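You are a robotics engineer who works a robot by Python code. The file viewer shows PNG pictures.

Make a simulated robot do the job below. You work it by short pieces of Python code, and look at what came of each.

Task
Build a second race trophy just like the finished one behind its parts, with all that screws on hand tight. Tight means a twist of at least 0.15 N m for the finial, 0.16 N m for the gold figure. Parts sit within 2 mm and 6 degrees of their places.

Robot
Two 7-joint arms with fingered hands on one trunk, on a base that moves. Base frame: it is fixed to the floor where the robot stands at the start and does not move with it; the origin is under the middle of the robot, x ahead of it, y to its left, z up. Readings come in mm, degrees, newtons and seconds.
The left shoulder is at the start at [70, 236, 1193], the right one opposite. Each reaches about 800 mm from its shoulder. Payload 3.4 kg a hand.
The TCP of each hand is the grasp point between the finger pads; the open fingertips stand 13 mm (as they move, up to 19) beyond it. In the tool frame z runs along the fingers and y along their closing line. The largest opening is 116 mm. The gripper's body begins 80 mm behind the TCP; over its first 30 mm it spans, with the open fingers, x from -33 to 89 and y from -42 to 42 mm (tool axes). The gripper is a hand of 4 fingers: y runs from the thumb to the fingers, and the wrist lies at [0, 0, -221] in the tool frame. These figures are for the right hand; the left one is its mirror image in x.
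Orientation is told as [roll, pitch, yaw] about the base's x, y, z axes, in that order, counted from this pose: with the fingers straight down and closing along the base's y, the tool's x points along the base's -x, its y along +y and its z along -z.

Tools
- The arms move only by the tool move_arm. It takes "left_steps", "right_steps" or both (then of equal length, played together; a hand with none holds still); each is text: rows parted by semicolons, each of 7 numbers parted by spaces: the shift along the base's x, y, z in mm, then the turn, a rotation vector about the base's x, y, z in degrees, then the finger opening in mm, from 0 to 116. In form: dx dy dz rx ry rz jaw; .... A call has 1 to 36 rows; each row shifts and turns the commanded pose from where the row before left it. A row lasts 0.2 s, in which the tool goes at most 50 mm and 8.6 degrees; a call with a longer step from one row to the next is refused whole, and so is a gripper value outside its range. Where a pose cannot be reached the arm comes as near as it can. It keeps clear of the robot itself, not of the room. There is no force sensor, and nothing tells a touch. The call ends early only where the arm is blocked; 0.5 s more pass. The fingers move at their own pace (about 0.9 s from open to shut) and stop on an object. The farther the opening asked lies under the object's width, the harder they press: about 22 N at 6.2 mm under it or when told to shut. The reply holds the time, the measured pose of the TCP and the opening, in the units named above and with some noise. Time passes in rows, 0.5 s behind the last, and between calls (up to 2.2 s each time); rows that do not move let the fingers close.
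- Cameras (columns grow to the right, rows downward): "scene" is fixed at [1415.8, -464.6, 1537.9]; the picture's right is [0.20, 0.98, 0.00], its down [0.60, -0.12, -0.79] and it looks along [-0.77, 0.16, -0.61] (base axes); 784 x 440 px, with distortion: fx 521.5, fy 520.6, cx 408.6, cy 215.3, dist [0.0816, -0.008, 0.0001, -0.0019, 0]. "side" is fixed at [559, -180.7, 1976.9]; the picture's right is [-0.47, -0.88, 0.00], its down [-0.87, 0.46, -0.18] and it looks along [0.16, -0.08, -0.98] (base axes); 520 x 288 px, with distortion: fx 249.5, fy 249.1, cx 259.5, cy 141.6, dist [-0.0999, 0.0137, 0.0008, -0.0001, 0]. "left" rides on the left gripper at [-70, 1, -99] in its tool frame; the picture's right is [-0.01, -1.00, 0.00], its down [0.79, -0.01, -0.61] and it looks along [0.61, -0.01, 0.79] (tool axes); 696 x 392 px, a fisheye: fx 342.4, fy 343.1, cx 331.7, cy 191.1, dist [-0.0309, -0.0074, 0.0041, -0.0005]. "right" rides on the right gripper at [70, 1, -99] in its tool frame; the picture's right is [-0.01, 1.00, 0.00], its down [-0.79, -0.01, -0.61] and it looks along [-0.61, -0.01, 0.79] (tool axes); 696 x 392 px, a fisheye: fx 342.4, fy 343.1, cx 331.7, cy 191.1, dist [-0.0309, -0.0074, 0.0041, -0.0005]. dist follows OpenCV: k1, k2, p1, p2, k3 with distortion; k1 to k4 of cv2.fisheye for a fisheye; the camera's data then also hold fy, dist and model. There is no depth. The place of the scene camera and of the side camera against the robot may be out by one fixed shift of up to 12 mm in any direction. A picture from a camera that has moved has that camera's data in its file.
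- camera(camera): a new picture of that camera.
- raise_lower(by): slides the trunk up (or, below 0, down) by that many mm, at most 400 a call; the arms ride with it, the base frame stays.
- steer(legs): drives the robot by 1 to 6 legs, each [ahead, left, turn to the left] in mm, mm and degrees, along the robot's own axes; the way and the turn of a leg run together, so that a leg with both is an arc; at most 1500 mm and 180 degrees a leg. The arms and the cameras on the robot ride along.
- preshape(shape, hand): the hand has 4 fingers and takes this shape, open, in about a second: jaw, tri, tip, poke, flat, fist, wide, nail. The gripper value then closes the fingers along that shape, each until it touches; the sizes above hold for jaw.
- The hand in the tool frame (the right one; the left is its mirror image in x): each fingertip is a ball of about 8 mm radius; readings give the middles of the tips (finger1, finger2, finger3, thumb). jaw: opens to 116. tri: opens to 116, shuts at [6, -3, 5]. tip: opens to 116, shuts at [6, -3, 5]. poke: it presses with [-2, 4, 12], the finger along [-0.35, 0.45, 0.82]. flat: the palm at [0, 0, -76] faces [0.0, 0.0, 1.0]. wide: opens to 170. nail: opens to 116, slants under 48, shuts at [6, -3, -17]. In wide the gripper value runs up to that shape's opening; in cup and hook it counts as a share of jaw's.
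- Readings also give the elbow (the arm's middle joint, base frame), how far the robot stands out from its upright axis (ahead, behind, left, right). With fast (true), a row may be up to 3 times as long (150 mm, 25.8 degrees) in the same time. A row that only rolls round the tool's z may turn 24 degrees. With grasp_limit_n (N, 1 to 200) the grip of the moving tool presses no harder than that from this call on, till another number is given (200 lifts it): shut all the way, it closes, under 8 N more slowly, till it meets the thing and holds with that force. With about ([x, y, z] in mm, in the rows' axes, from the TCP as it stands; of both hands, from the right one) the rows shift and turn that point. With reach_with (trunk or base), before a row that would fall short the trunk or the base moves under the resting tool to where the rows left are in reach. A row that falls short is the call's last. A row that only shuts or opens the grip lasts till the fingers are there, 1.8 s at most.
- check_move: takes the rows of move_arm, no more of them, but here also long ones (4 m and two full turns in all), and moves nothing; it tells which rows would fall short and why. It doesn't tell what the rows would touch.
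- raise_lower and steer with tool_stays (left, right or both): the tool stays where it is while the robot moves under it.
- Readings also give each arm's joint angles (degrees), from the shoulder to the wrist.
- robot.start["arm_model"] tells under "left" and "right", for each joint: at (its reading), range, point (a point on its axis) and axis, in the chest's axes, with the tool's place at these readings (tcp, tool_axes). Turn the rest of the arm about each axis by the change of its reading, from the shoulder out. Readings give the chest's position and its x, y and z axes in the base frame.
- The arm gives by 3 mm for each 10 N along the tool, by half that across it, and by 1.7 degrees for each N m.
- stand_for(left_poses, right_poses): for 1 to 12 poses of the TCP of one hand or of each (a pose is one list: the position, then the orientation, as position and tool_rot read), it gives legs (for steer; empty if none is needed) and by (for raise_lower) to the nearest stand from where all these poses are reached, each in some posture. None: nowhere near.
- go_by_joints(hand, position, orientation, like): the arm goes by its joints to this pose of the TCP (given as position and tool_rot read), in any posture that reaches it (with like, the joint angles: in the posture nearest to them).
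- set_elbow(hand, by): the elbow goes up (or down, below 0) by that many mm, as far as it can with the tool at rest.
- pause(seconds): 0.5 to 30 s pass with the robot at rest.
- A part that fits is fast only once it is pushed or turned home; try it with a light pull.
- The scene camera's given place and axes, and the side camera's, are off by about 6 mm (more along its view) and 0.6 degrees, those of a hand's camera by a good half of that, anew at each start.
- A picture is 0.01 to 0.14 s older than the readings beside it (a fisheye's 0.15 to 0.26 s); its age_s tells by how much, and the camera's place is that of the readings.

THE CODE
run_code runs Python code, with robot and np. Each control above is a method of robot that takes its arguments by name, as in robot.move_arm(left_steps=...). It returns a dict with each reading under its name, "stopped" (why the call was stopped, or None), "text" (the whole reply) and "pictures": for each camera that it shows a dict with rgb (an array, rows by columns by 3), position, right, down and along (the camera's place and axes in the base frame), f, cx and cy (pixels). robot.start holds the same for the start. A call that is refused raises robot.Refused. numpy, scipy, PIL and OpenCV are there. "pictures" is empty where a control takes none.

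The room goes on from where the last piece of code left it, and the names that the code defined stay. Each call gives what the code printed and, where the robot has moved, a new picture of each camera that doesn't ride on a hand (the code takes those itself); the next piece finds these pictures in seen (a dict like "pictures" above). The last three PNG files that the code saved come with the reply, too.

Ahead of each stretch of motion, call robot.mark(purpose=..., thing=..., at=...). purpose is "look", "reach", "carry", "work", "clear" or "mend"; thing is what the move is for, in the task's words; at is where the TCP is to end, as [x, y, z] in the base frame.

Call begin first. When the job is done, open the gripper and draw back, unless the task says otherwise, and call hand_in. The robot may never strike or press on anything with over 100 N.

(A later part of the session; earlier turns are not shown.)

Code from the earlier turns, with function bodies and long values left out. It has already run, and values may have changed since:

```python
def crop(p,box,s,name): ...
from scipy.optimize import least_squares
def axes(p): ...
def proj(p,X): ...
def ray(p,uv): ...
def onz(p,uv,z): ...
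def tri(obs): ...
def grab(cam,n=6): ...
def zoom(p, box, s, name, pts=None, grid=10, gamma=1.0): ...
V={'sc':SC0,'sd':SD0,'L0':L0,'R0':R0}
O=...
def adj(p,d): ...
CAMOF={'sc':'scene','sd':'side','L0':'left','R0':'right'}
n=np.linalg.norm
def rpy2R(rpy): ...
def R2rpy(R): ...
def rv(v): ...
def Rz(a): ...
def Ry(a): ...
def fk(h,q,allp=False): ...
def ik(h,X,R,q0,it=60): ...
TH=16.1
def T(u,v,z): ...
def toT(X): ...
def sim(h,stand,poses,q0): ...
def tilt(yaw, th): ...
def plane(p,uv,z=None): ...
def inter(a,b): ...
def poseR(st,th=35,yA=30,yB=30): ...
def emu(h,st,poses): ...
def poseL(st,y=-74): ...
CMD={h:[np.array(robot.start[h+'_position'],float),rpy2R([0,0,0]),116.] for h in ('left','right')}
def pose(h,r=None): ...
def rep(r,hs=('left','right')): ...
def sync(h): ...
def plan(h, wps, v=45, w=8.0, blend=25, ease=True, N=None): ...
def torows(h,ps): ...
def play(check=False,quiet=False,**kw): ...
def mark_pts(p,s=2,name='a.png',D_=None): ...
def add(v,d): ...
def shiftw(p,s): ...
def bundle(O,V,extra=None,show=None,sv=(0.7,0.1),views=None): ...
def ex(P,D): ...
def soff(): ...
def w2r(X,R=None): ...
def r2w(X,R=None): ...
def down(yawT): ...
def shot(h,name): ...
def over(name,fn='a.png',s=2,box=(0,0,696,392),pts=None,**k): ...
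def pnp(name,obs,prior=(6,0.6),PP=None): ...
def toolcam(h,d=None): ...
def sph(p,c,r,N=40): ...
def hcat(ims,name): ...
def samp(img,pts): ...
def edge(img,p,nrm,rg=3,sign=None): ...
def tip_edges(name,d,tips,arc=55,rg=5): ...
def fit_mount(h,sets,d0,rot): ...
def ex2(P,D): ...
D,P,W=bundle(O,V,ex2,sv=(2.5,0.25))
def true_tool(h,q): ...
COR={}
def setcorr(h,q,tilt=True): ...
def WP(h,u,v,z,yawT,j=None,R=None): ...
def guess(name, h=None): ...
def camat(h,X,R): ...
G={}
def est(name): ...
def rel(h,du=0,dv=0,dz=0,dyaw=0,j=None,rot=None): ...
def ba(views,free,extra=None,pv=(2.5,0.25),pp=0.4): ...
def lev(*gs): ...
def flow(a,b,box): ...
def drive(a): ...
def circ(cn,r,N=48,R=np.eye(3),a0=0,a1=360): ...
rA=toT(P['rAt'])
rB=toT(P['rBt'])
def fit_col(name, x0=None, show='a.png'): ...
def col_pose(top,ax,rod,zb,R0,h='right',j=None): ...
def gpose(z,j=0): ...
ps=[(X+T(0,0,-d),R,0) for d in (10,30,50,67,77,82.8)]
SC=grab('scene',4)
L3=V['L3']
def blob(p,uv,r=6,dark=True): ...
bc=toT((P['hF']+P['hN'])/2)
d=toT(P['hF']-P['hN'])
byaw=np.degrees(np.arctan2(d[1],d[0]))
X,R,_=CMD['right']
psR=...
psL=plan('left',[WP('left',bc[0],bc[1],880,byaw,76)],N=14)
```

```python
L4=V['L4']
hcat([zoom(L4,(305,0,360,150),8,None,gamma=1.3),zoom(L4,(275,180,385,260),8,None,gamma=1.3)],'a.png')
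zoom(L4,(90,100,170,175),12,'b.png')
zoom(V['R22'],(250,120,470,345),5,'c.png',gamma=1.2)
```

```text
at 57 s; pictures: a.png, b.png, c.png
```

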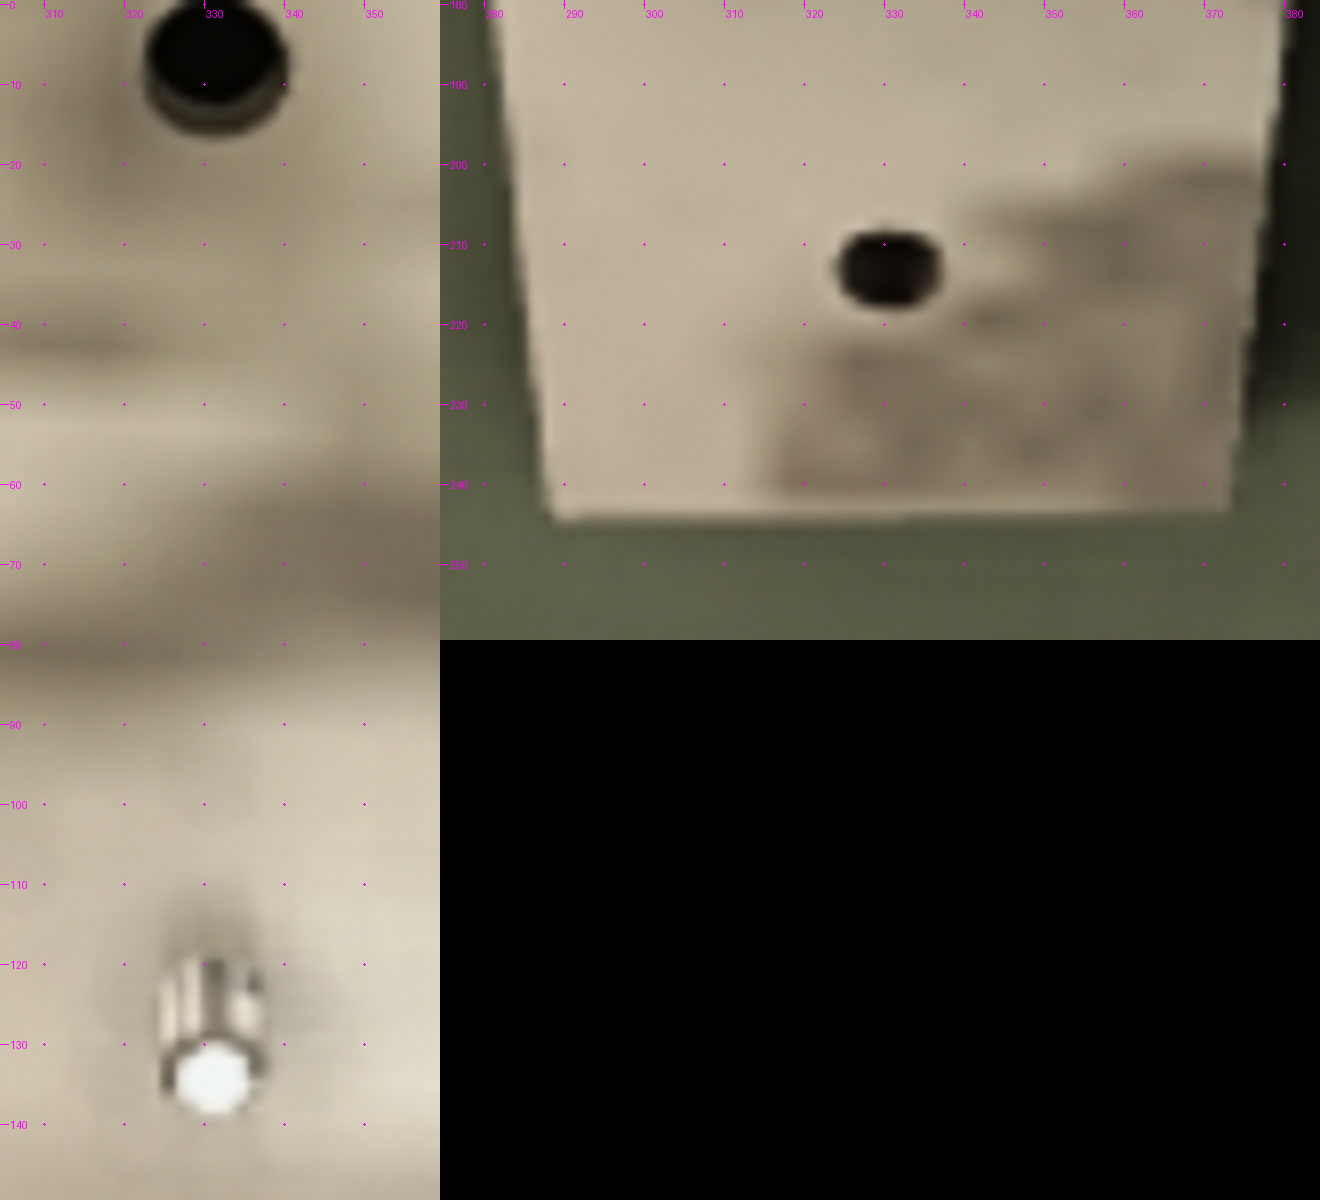

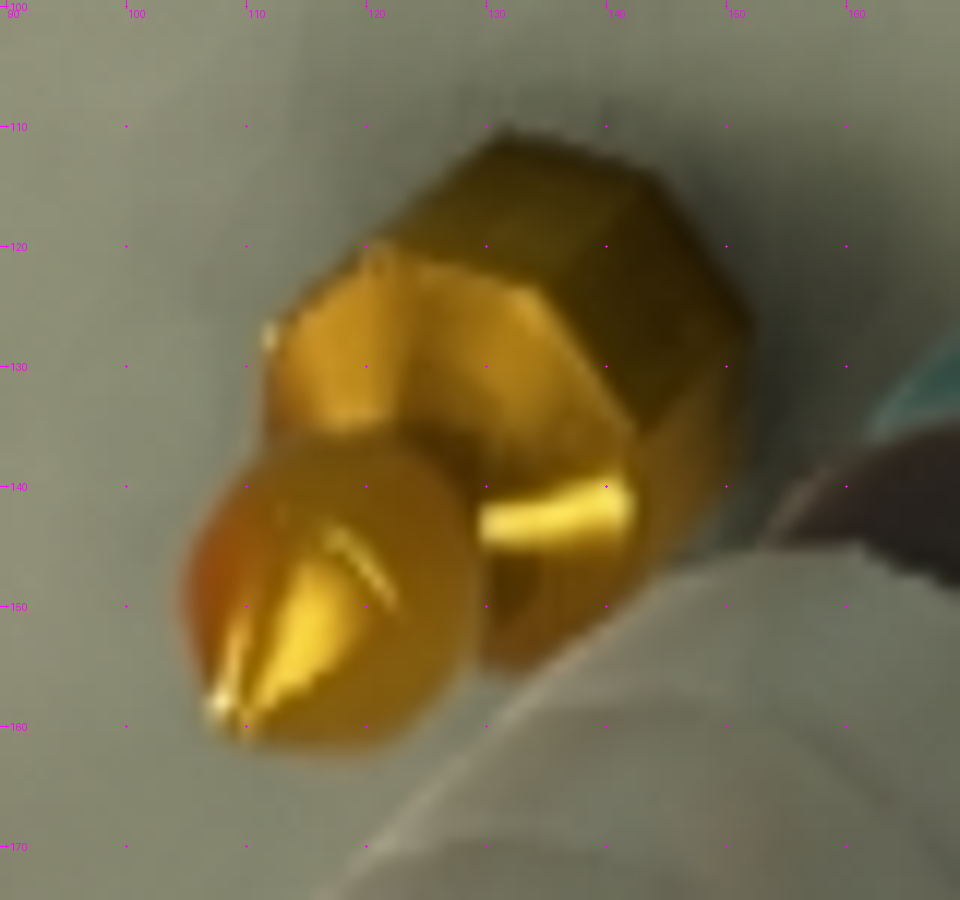

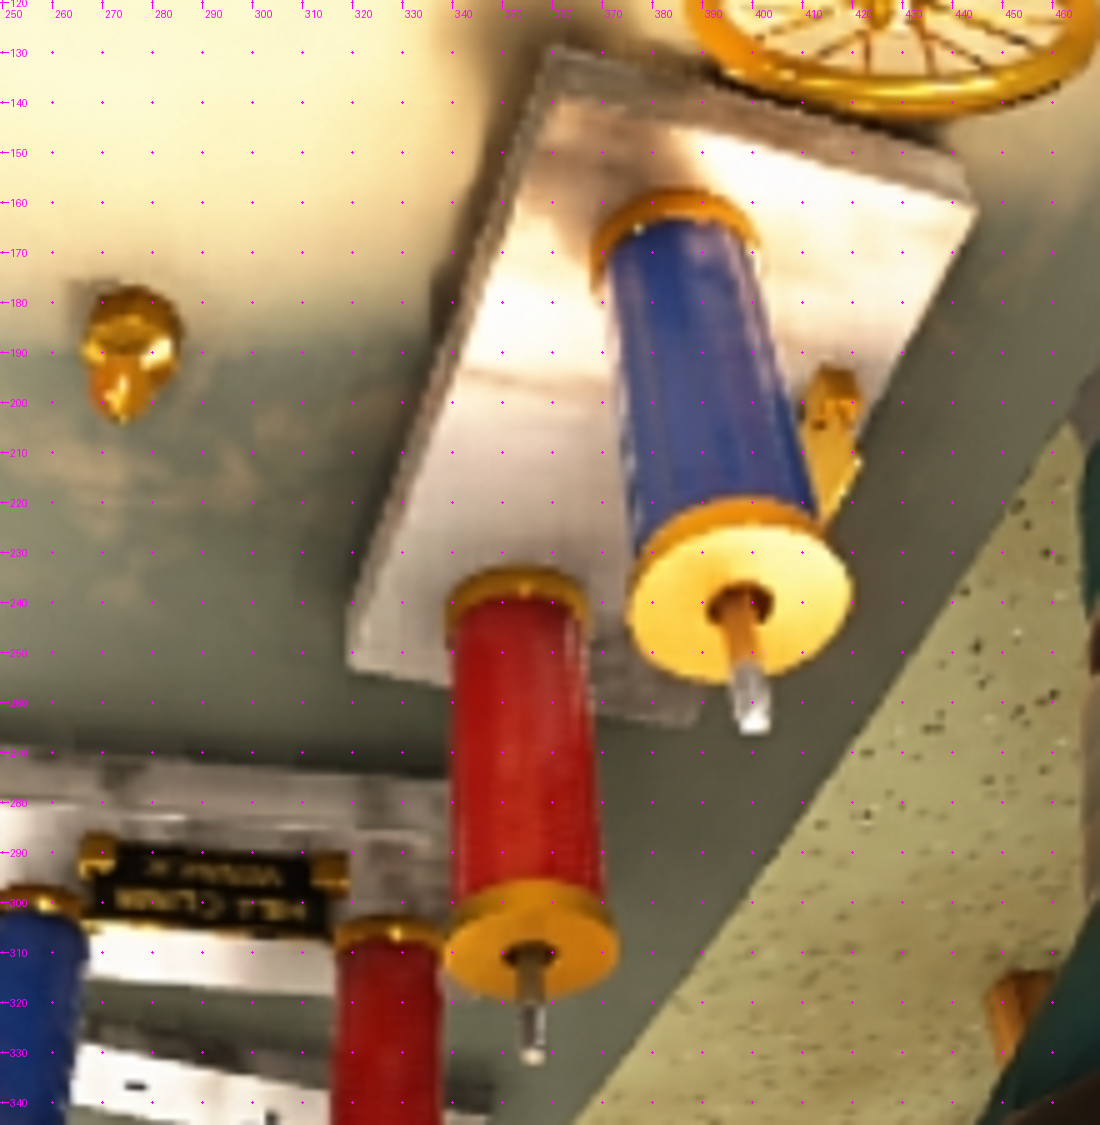

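```python
add('L4',{'hF':(331.6,7.8),'hN':(330.5,213.2),'T3':(287.8,244.6),'T4':(373.3,243.6),'f2b':(116,149.5)})
Q=ba(['L4'],[],pv=(6,0.3))
c=W['L4']; X,R=setcorr('left',c)
print('hole d',n(onz(c,(322.3,7.8),832.8)-onz(c,(341,7.8),832.8)),n(onz(c,(323.8,213.2),832.8)-onz(c,(337.3,213.2),832.8)),'stud d',n(onz(c,(324.3,131),840)-onz(c,(338,131),840)))
for z in (841,842,843,844): print(z,toT(onz(c,(331.2,134.3),z)))
print('finial base corners',[toT(onz(c,q,819.1))[:2] for q in [(131.5,110.3),(144,113.8),(152.7,126.3),(150.5,139.5)]])
for z in (829,831,833): print(z,[toT(onz(c,q,z))[:2] for q in [(121,120),(134,123.5),(142.7,135.5)]])
for z in (850,852,854,856): print('tip',z,toT(onz(c,(108,159.5),z)))
ps=plan('left',[WP('left',bc[0],bc[1],850,byaw,72),WP('left',bc[0],bc[1],834,byaw,68)],v=15)
robot.mark(purpose='reach',thing='top bar',at=list(ps[-1][0]))
r=play(left=ps)
shot('left','L5'); G['L5']=guess('L5'); over('L5','a.png')
```

```text
L4 d [ 0.08  1.93 -3.54] TCP [455.37 -41.68 876.49] [-0.03  0.02 -3.4 ] {}
true TCP [455.37 -41.68 876.49] rot(T) [-0.03  0.02 -3.4 ] cmd-true [-0.5   0.28  1.12] [-0.37 -0.12 -0.17]
hole d 7.684441493146549 7.598411622379177 stud d 6.1982102970096316
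841 [454.32 -43.44 841.  ]
842 [454.85 -43.46 842.  ]
843 [455.38 -43.48 843.  ]
844 [455.9  -43.51 844.  ]
finial base corners [array([470.08,  68.58]), array([466.54,  60.67]), array([458.02,  57.41]), array([449.9 ,  61.88])]
829 [array([469.21,  70.69]), array([465.74,  62.54]), array([457.78,  59.39])]
831 [array([469.98,  69.11]), array([466.56,  61.08]), array([458.7 ,  57.97])]
833 [array([470.75,  67.54]), array([467.38,  59.61]), array([459.63,  56.54])]
tip 850 [457.07  72.21 850.  ]
tip 852 [458.16  70.35 852.  ]
tip 854 [459.24  68.5  854.  ]
tip 856 [460.33  66.64 856.  ]
t 58.3 stopped None
left T [454.43 -46.13 836.5 ] rot [0.0, -0.2, 12.6] open 66.1 q [72.8, 65.8, -100.7, 127.2, -112.7, 73.4, -27.9] | meas-cmd [-0.4  -3.05  1.38] [0.36 0.02 0.22]
L5 cam in tool [-70.88   1.55 -98.95] axes [[-0.0087, -1.0, -0.0028], [0.7961, -0.0052, -0.6051], [0.6051, -0.0075, 0.7961]]
at 58 s; pictures: scene, side, a.png
```

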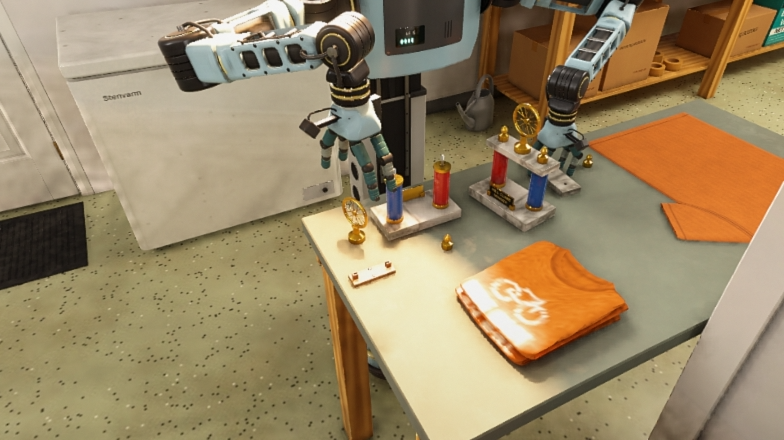

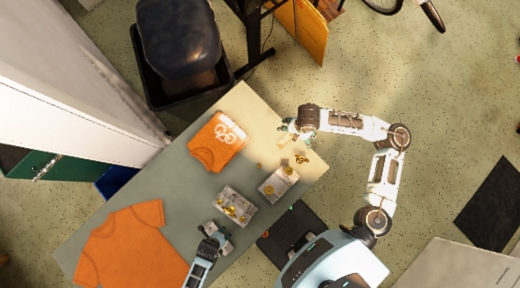

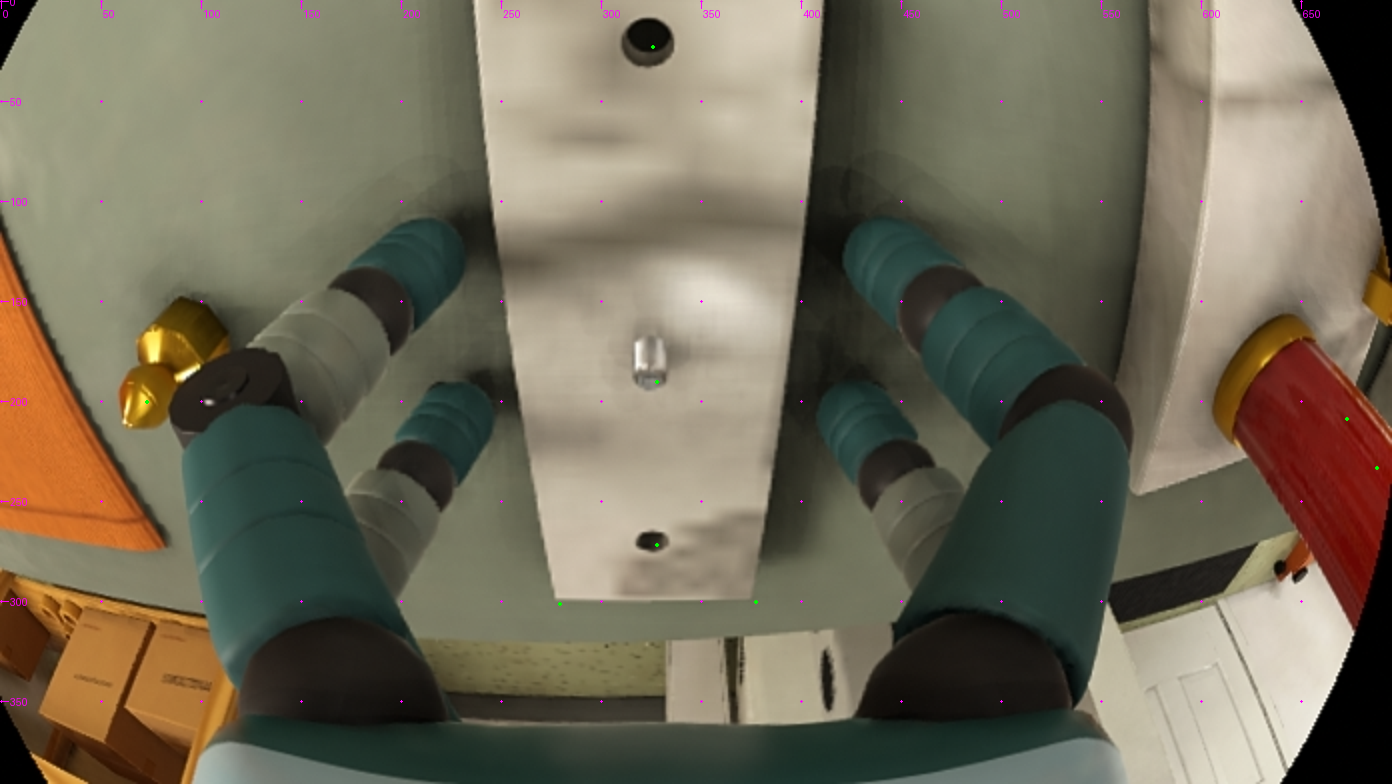

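```python
add('L5',{'hF':blob(V['L5'],(323.5,20.8),17),'hN':blob(V['L5'],(325.6,270),11),'T3':(277.5,299.3),'T4':(375.3,299.3)})
print(O['hF']['L5'],O['hN']['L5'])
O['hF']['L5']=(323.5,20.8)
Q=ba(['L5'],[],pv=(4,0.2))
X,R=setcorr('left',W['L5'])
a=WP('left',bc[0],bc[1],832.5,byaw)
r=play(left=[(a[0],CMD['left'][1],64),(a[0],CMD['left'][1],0)],grasp_limit_n=18); print(r['left_fingertips'])
shot('left','L6'); G['L6']=guess('L6'); over('L6','a.png')
```

```text
(np.float64(323.3842396072945), np.float64(20.61223884844317)) (np.float64(325.37122997625653), np.float64(270.2656850471898))
L5 d [-0.64 -0.84  0.75] TCP [454.68 -44.28 834.76] [ 0.03  0.01 -3.45] {}
true TCP [454.68 -44.28 834.76] rot(T) [ 0.03  0.01 -3.45] cmd-true [0.16 1.19 0.36] [-0.4  -0.12 -0.27]
t 59.7 stopped None
left T [455.82 -44.55 833.4 ] rot [0.0, -0.2, 12.7] open 47.5 q [72.6, 65.6, -100.8, 126.6, -112.8, 73.2, -28.2] | meas-cmd [ 0.33 -2.38  0.54] [0.36 0.02 0.32]
[[-19.3, 30.8, 4.6], [19.7, 30.3, 4.8], [18.3, -29.8, 3.0], [-18.9, -31.7, 4.2]]
L6 cam in tool [-69.51   1.23 -99.16] axes [[-0.0066, -1.0, -0.0018], [0.7958, -0.0042, -0.6055], [0.6055, -0.0055, 0.7958]]
at 60 s; pictures: scene, side, a.png
```

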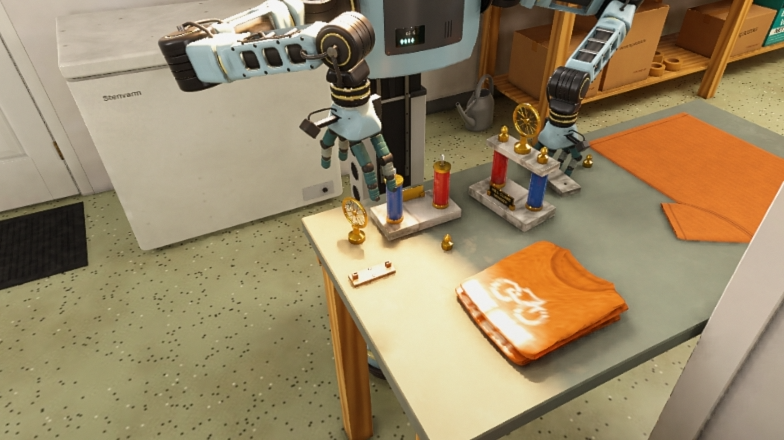

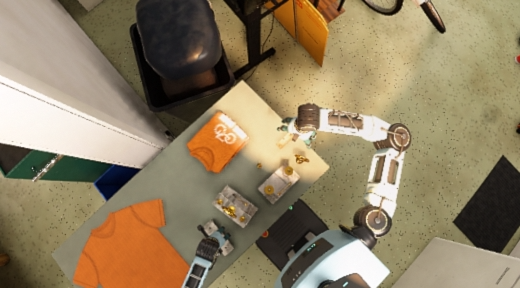

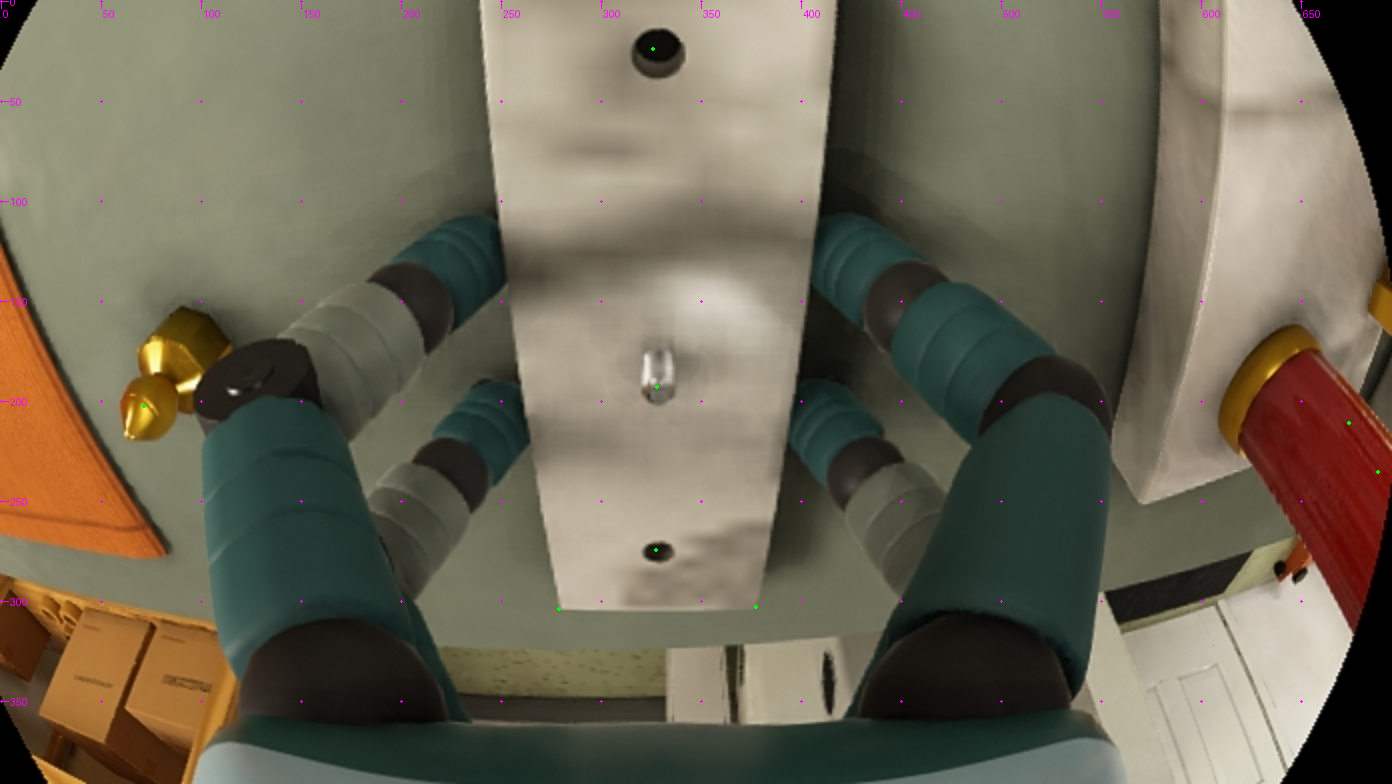

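```python
mid=(rA+rB)/2
ps=plan('left',[rel('left',dz=40),WP('left',bc[0],bc[1]+5,1085,55),WP('left',bc[0],-110,1108,70),WP('left',mid[0],-300,1105,89.7),WP('left',mid[0],-385,1050,89.7),WP('left',mid[0],mid[1],1000,89.7)],v=40,w=8.2,blend=25)
for p_ in ps: print(toT(p_[0]-COR['left'][0]),R2rpy(p_[1])[2]-TH)
play(check=True,left=ps)
robot.mark(purpose='carry',thing='top bar',at=list(WP('left',mid[0],mid[1],956,0)[0]))
r=play(left=ps); print(r['left_fingertips'])
shot('left','L7'); G['L7']=guess('L7'); over('L7','a.png')
shot('right','R23'); G['R23']=guess('R23'); over('R23','b.png')
```

```text
[455.34 -43.37 852.13] -3.7233769284216027
[455.34 -43.02 886.36] 0.15137549998422273
[455.34 -42.35 915.85] 8.20108606256866
[455.34 -41.66 945.12] 16.2507763439405
[455.34 -40.97 974.38] 24.30046116733319
[ 455.34  -40.28 1003.64] 32.35015602919545
[ 455.34  -39.59 1032.91] 40.39987588442474
[ 455.34  -38.9  1062.17] 48.449633969209025
[ 455.34  -49.97 1086.11] 56.450866140016394
[ 455.34  -83.98 1099.65] 64.27989566194509
[ 455.31 -122.06 1106.99] 70.96643220377752
[ 455.23 -161.2  1107.19] 75.03739740157172
[ 455.15 -200.46 1106.57] 79.10837623367684
[ 455.07 -239.72 1105.95] 83.1793676408688
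[ 454.98 -278.9  1105.03] 87.25037031039983
[ 454.94 -315.17 1094.58] 89.42907115118865
[ 454.94 -348.29 1073.75] 89.42907115118865
[ 454.94 -378.94 1050.46] 89.42907115118865
[ 454.94 -398.78 1018.03] 89.42907115118865
[ 454.94 -406.55 1000.  ] 89.42907115118865
20 rows: every row is in reach
left fingertips at the last pose, as now bent (base frame): [[516.0, -255.0, 997.0], [526.0, -292.0, 997.0], [586.0, -275.0, 997.0], [576.0, -239.0, 997.0]]
t 64.3 stopped None
left T [ 456.58 -406.87 1001.3 ] rot [0.2, 0.0, 105.4] open 46.8 q [100.6, -8.6, -94.1, 84.4, -79.0, 85.4, 91.8] | meas-cmd [ 1.48 -1.51  0.94] [ 0.29  0.42 -0.13]
[[-19.3, 30.8, 4.6], [19.7, 30.3, 4.8], [18.3, -29.8, 3.0], [-18.7, -31.2, 4.2]]
L7 cam in tool [-70.82   0.65 -98.1 ] axes [[-0.0092, -1.0, -0.0024], [0.7944, -0.0058, -0.6074], [0.6074, -0.0075, 0.7944]]
R23 cam in tool [ 69.47   0.67 -99.06] axes [[-0.0077, 1.0, -0.001], [-0.7943, -0.0067, -0.6074], [-0.6074, -0.0039, 0.7944]]
at 64 s; pictures: scene, side, a.png, b.png
```

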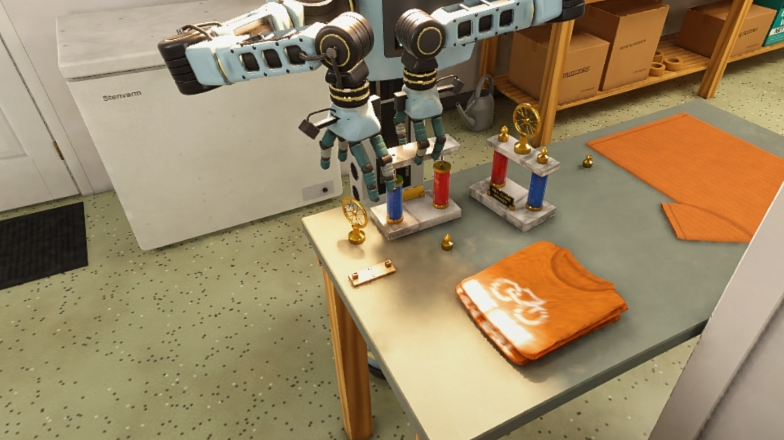

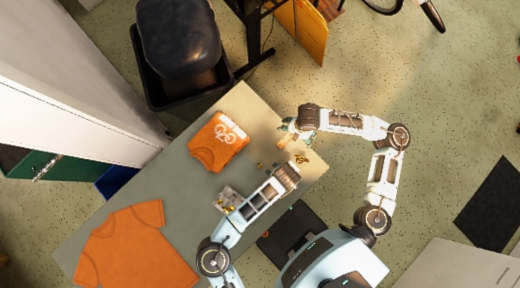

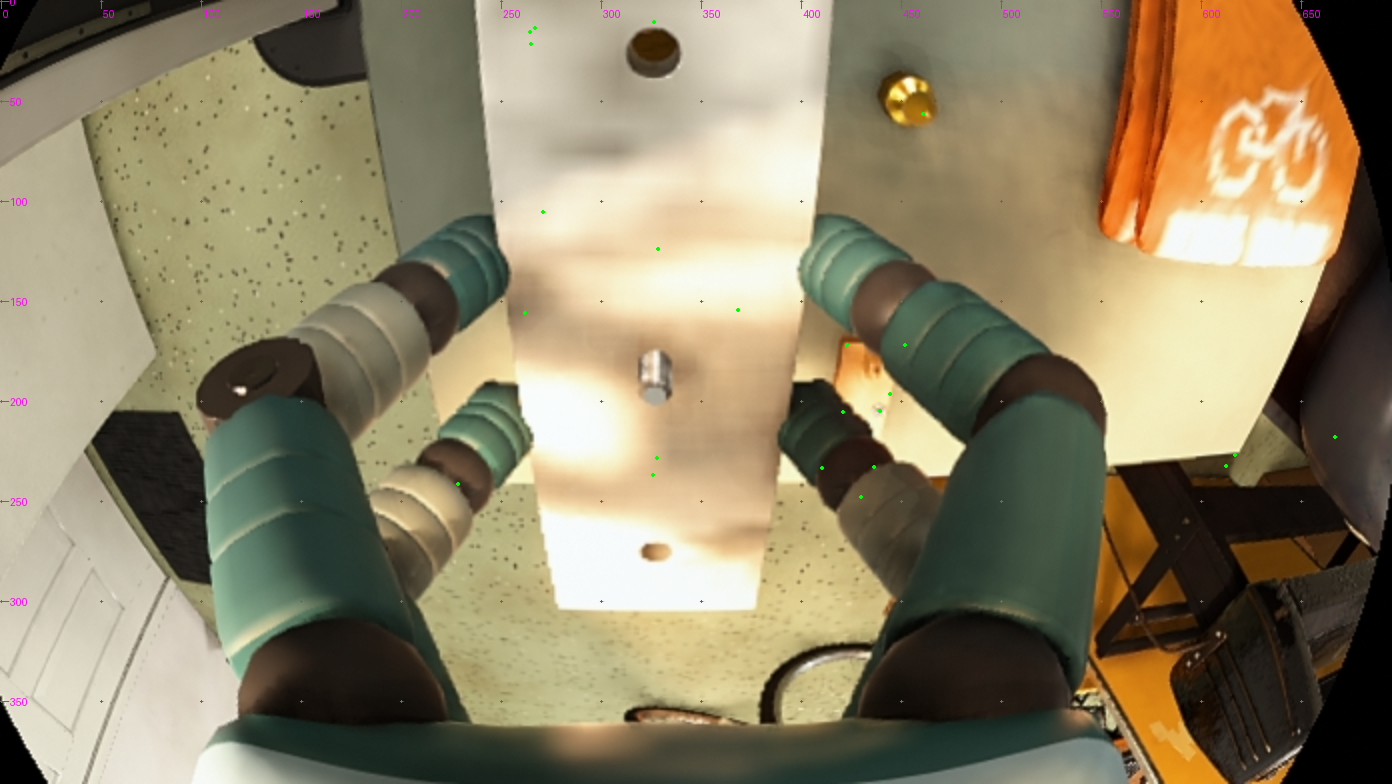

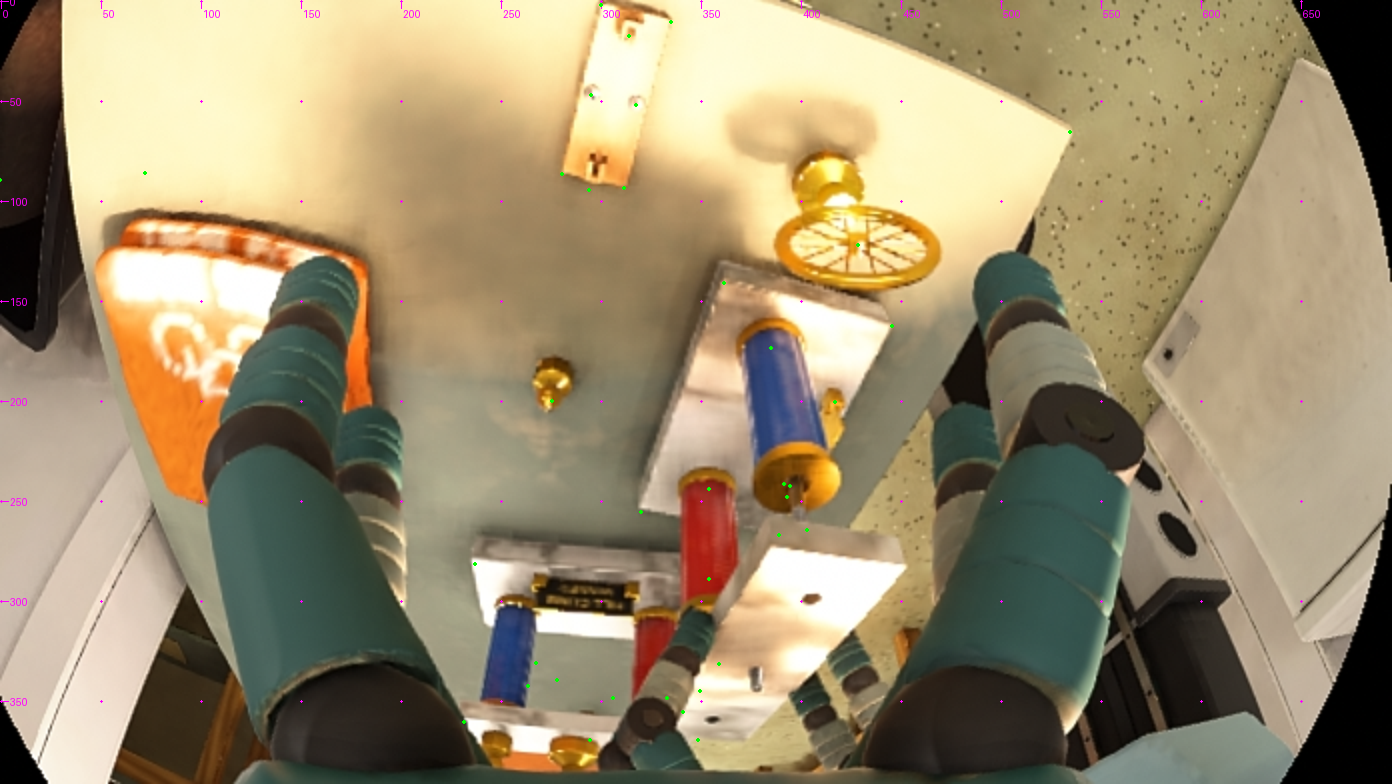

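```python
SC7=grab('scene',10); V['sc7']=SC7; W['sc7']=dict(W['sc']); CAMOF['sc7']='scene'
zoom(SC7,(375,125,470,190),13,'a.png',gamma=1.0)
zoom(V['R23'],(330,215,465,380),7,'b.png',gamma=1.5)
hcat([zoom(V['L7'],(305,5,350,50),10,None,gamma=0.6),zoom(V['L7'],(305,165,350,290),8,None,gamma=2),zoom(V['L7'],(430,25,480,70),10,None)],'c.png')
for b in [(262,172,290,208),(522,55,545,78),(412,108,442,130),(352,125,375,150),(432,148,452,170),(312,245,330,262),(232,262,255,285),(288,40,325,56)]:
    print(b,flow(V['R22'],V['R23'],b))
```

```text
(262, 172, 290, 208) [0.35 0.62]
(522, 55, 545, 78) [0.12 0.91]
(412, 108, 442, 130) [0.29 1.47]
(352, 125, 375, 150) [0.63 0.86]
(432, 148, 452, 170) [0.17 0.93]
(312, 245, 330, 262) [0.3  0.71]
(232, 262, 255, 285) [0.16 0.29]
(288, 40, 325, 56) [0.64 1.47]
at 64 s; pictures: a.png, b.png, c.png
```

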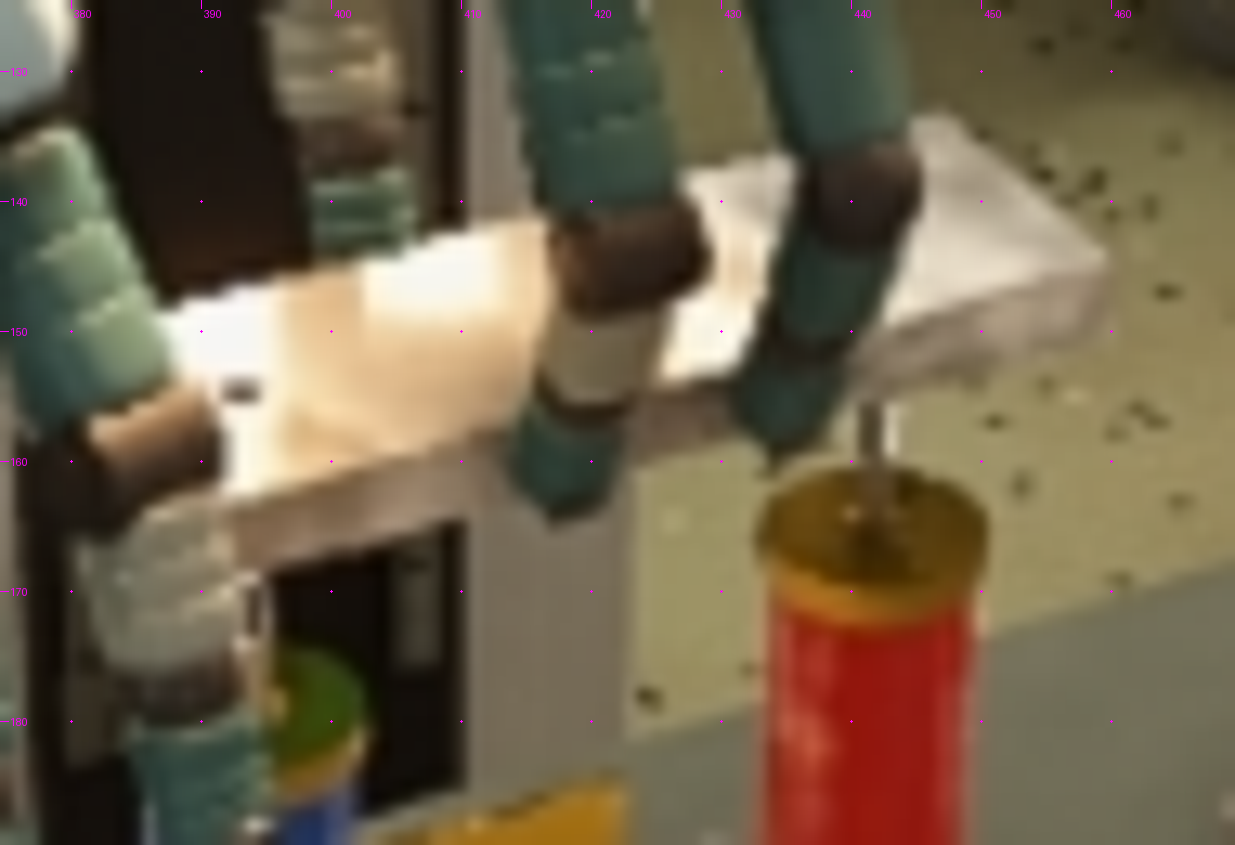

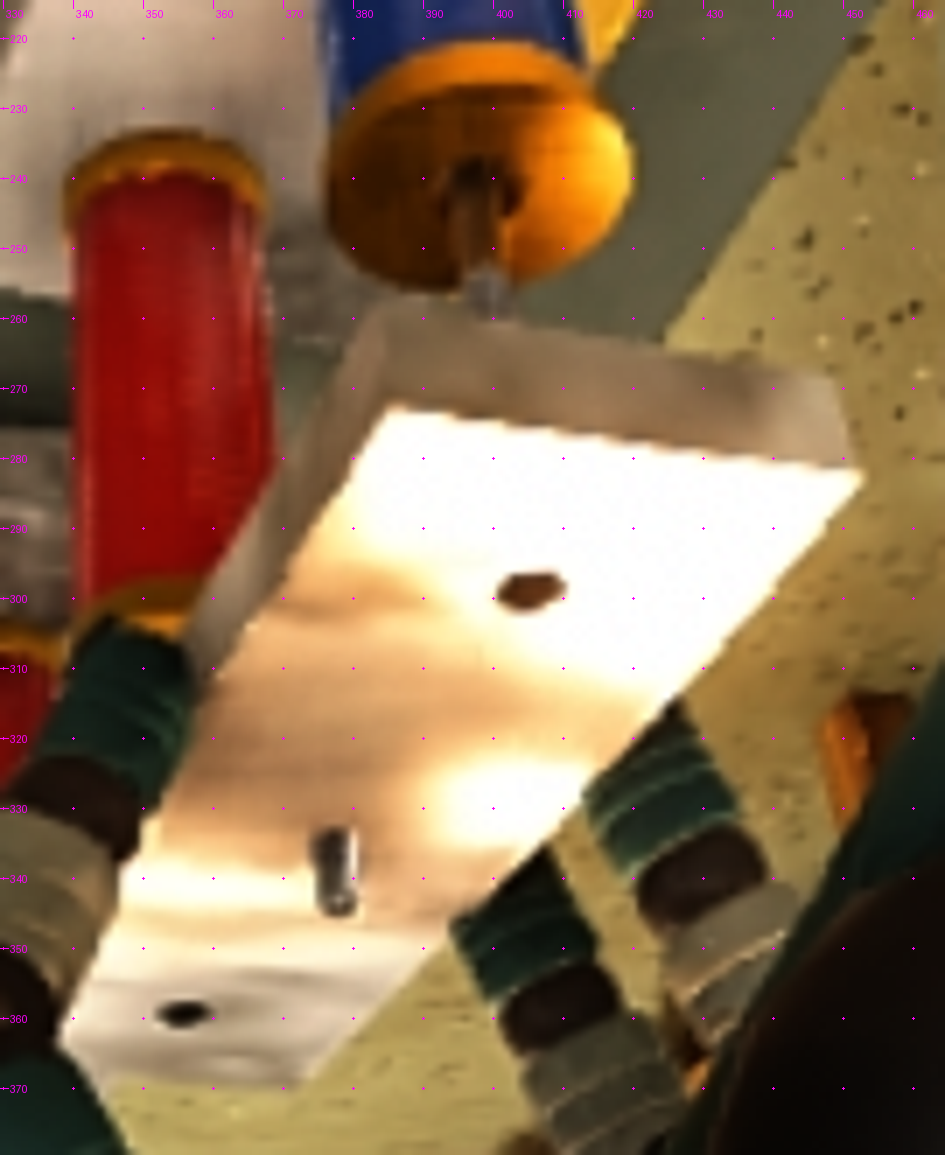

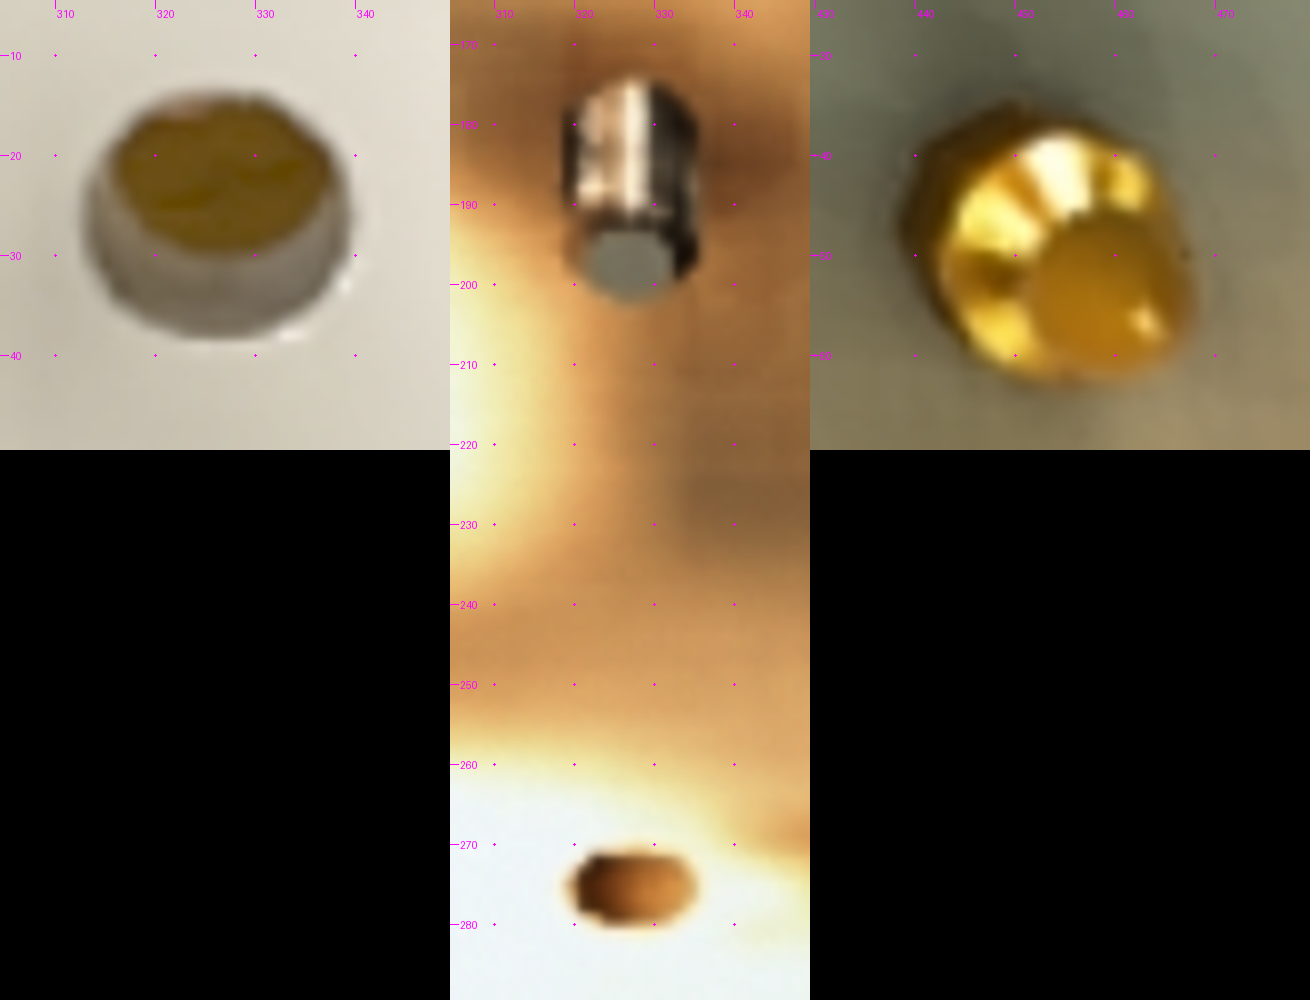

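```python
r22={'B1':(445.3,161.2),'B4':(360.8,139.2),'B3':(319,253),'rBt':(400.3,264.3),'rAt':(356.1,330.6),'f1b':(274.2,197.5),'tab1':(535,64.5),'hub':(427.5,119.5),'M2':(237,279.5)}
add('R22',r22)
Q=ba(['R22'],[],pv=(6,0.3))
sh={'B1':(.17,.93),'B4':(.5,.9),'B3':(.3,.7),'rBt':(.35,1.0),'rAt':(.3,.55),'f1b':(.35,.62),'tab1':(.12,.91),'hub':(.3,1.45),'M2':(.16,.3)}
add('R23',{k:tuple(np.array(r22[k])+sh[k]) for k in r22})
Q=ba(['R23'],[],pv=(6,0.3))
print('rods by R22',toT(onz(W['R22'],r22['rAt'],968)),toT(onz(W['R22'],r22['rBt'],968)),'old',rA,rB)
BAR={'hF':(55,0,0),'hN':(-55,0,0),'st':(0,0,10),'c--':(-80,-26,0),'c-+':(-80,26,0),'c++':(80,26,0),'c+-':(80,-26,0),'b--':(-80,-26,-14),'b-+':(-80,26,-14),'b+-':(80,-26,-14)}
def fit_bar(obs,X0,yaw0=90):
    def un(x): return T(*x[:3]),Rz(TH+yaw0)@rv(x[3:])
    def f(x):
        X,R=un(x); return np.concatenate([(proj(c,X+R@np.array(BAR[k]))[0]-uv)/(0.3 if k[0] in 'hs' else 0.7) for c,d in obs for k,uv in d.items()]+[x[3:5]/1.0])
    s=least_squares(f,np.r_[X0,0,0,0],loss='soft_l1'); X,R=un(s.x)
    print('bar',s.x,'holes',toT(X+R@np.array(BAR['hF'])),toT(X+R@np.array(BAR['hN'])),[{k:(proj(c,X+R@np.array(BAR[k]))[0]-uv).round(1).tolist() for k,uv in d.items()} for c,d in obs]); return X,R
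oR={'hN':(405.3,298.8),'hF':(355.5,359.2),'st':(378,344),'c--':(385,272.3),'c-+':(453,282.3),'c++':(372.5,369.8),'b--':(382.3,258),'b-+':(448,268.3)}
oS={'hN':(393,154.5),'c+-':(459.8,144.5),'c++':(446.8,133),'b+-':(459.3,150.3)}
oL={'hF':(326.1,25.9),'hN':(327.3,275.3),'st':(327.2,197.6),'c-+':(279,304.3),'c--':(377,303.8)}
fit_bar([(W['R23'],oR)],[455,-406,1000]); Xb,Rb=fit_bar([(W['R23'],oR),(W['sc'],oS)],[455,-406,1000])
Xg,Rg=fit_bar([(G['L7'],oL)],[455,-406,1000])
# left camera pose that agrees with the bar
c=dict(G['L7']); dRm=Rb@Rg.T; c['position']=dRm@(c['position']-Xg)+Xb; c['right'],c['down'],c['along']=axes(G['L7'])@dRm.T
print(proj(c,[P['rAt'],P['f1b'],P['tab2'],P['h1']])); true_tool('left',c)
```

```text
R22 d [-3.98 -0.16 -0.5 ] TCP [ 536.82 -569.5  1039.85] [ -0.57  -0.25 105.03] {}
R23 d [-3.14 -1.11 -0.72] TCP [ 537.58 -570.41 1039.66] [ -0.55  -0.28 105.06] {}
rods by R22 [ 455.7  -350.98  968.  ] [ 454.36 -460.6   968.  ] old [ 455.25 -351.16  967.87] [ 454.63 -461.94  968.22]
bar [ 456.42 -406.53 1000.86   -0.36    0.16   -0.99] holes [ 457.37 -351.53 1000.71] [ 455.46 -461.52 1001.  ] [{'hN': [-0.2, -0.0], 'hF': [0.3, -0.1], 'st': [-0.1, 0.2], 'c--': [0.2, 0.7], 'c-+': [-0.5, 0.3], 'c++': [-0.9, 0.3], 'b--': [0.9, -1.2], 'b-+': [0.3, -0.9]}]
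bar [ 457.06 -408.05 1001.74   -0.38    0.36   -0.81] holes [ 457.84 -353.06 1001.4 ] [ 456.28 -463.04 1002.08] [{'hN': [-0.2, -0.1], 'hF': [0.3, -0.1], 'st': [-0.1, 0.3], 'c--': [-0.1, 0.5], 'c-+': [-0.2, 0.1], 'c++': [-0.7, 0.2], 'b--': [0.6, -1.6], 'b-+': [0.7, -1.2]}, {'hN': [0.0, -0.4], 'c+-': [0.5, -0.1], 'c++': [0.2, -0.0], 'b+-': [0.5, 0.2]}]
bar [ 454.9  -406.86 1001.02    0.6    -0.35   -0.46] holes [ 455.34 -351.87 1001.35] [ 454.46 -461.86 1000.69] [{'hF': [0.1, 0.0], 'hN': [0.2, 0.2], 'st': [-0.2, -0.1], 'c-+': [-0.3, -0.2], 'c--': [-0.1, -0.8]}]
[[318.36   6.66]
 [455.03  50.61]
 [614.09 219.67]
 [418.38 166.5 ]]
at 64 s; pictures: none, as the robot has not moved
```

```python
r=play(left=plan('left',[rel('left',-1.7,1.25,-16.3,0.35)],N=2,ease=False))
shot('left','L8'); shot('right','R24'); SC8=grab('scene',10)
hcat([zoom(V['L8'],(305,5,350,50),14,None,gamma=0.6),zoom(SC8,(380,135,465,185),8,None)],'a.png')
zoom(V['R24'],(330,215,465,380),7,'b.png',gamma=1.5)
for b in [(262,172,290,208),(522,55,545,78),(352,125,375,150),(432,148,452,170),(312,245,330,262),(232,262,255,285)]:
    print(b,flow(V['R23'],V['R24'],b))
```

```text
t 65.1 stopped None
left T [ 455.04 -406.43  984.8 ] rot [-0.2, 0.2, 105.8] open 46.8 q [99.4, -8.4, -95.8, 85.7, -80.6, 83.3, 93.1] | meas-cmd [ 1.64 -2.32  0.74] [ 0.21 -0.02 -0.08]
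L8 cam in tool [-71.03  -0.07 -99.45] axes [[-0.0102, -0.9999, -0.0009], [0.7939, -0.0076, -0.608], [0.608, -0.0069, 0.7939]]
R24 cam in tool [ 69.41   0.76 -99.16] axes [[-0.0078, 1.0, -0.0011], [-0.7942, -0.0069, -0.6077], [-0.6077, -0.0039, 0.7942]]
(262, 172, 290, 208) [ 0.01 -0.04]
(522, 55, 545, 78) [ 0.   -0.28]
(352, 125, 375, 150) [-0.33  0.04]
(432, 148, 452, 170) [-0.1   0.07]
(312, 245, 330, 262) [ 0.14 -0.03]
(232, 262, 255, 285) [0.13 0.09]
at 65 s; pictures: scene, side, a.png, b.png
```

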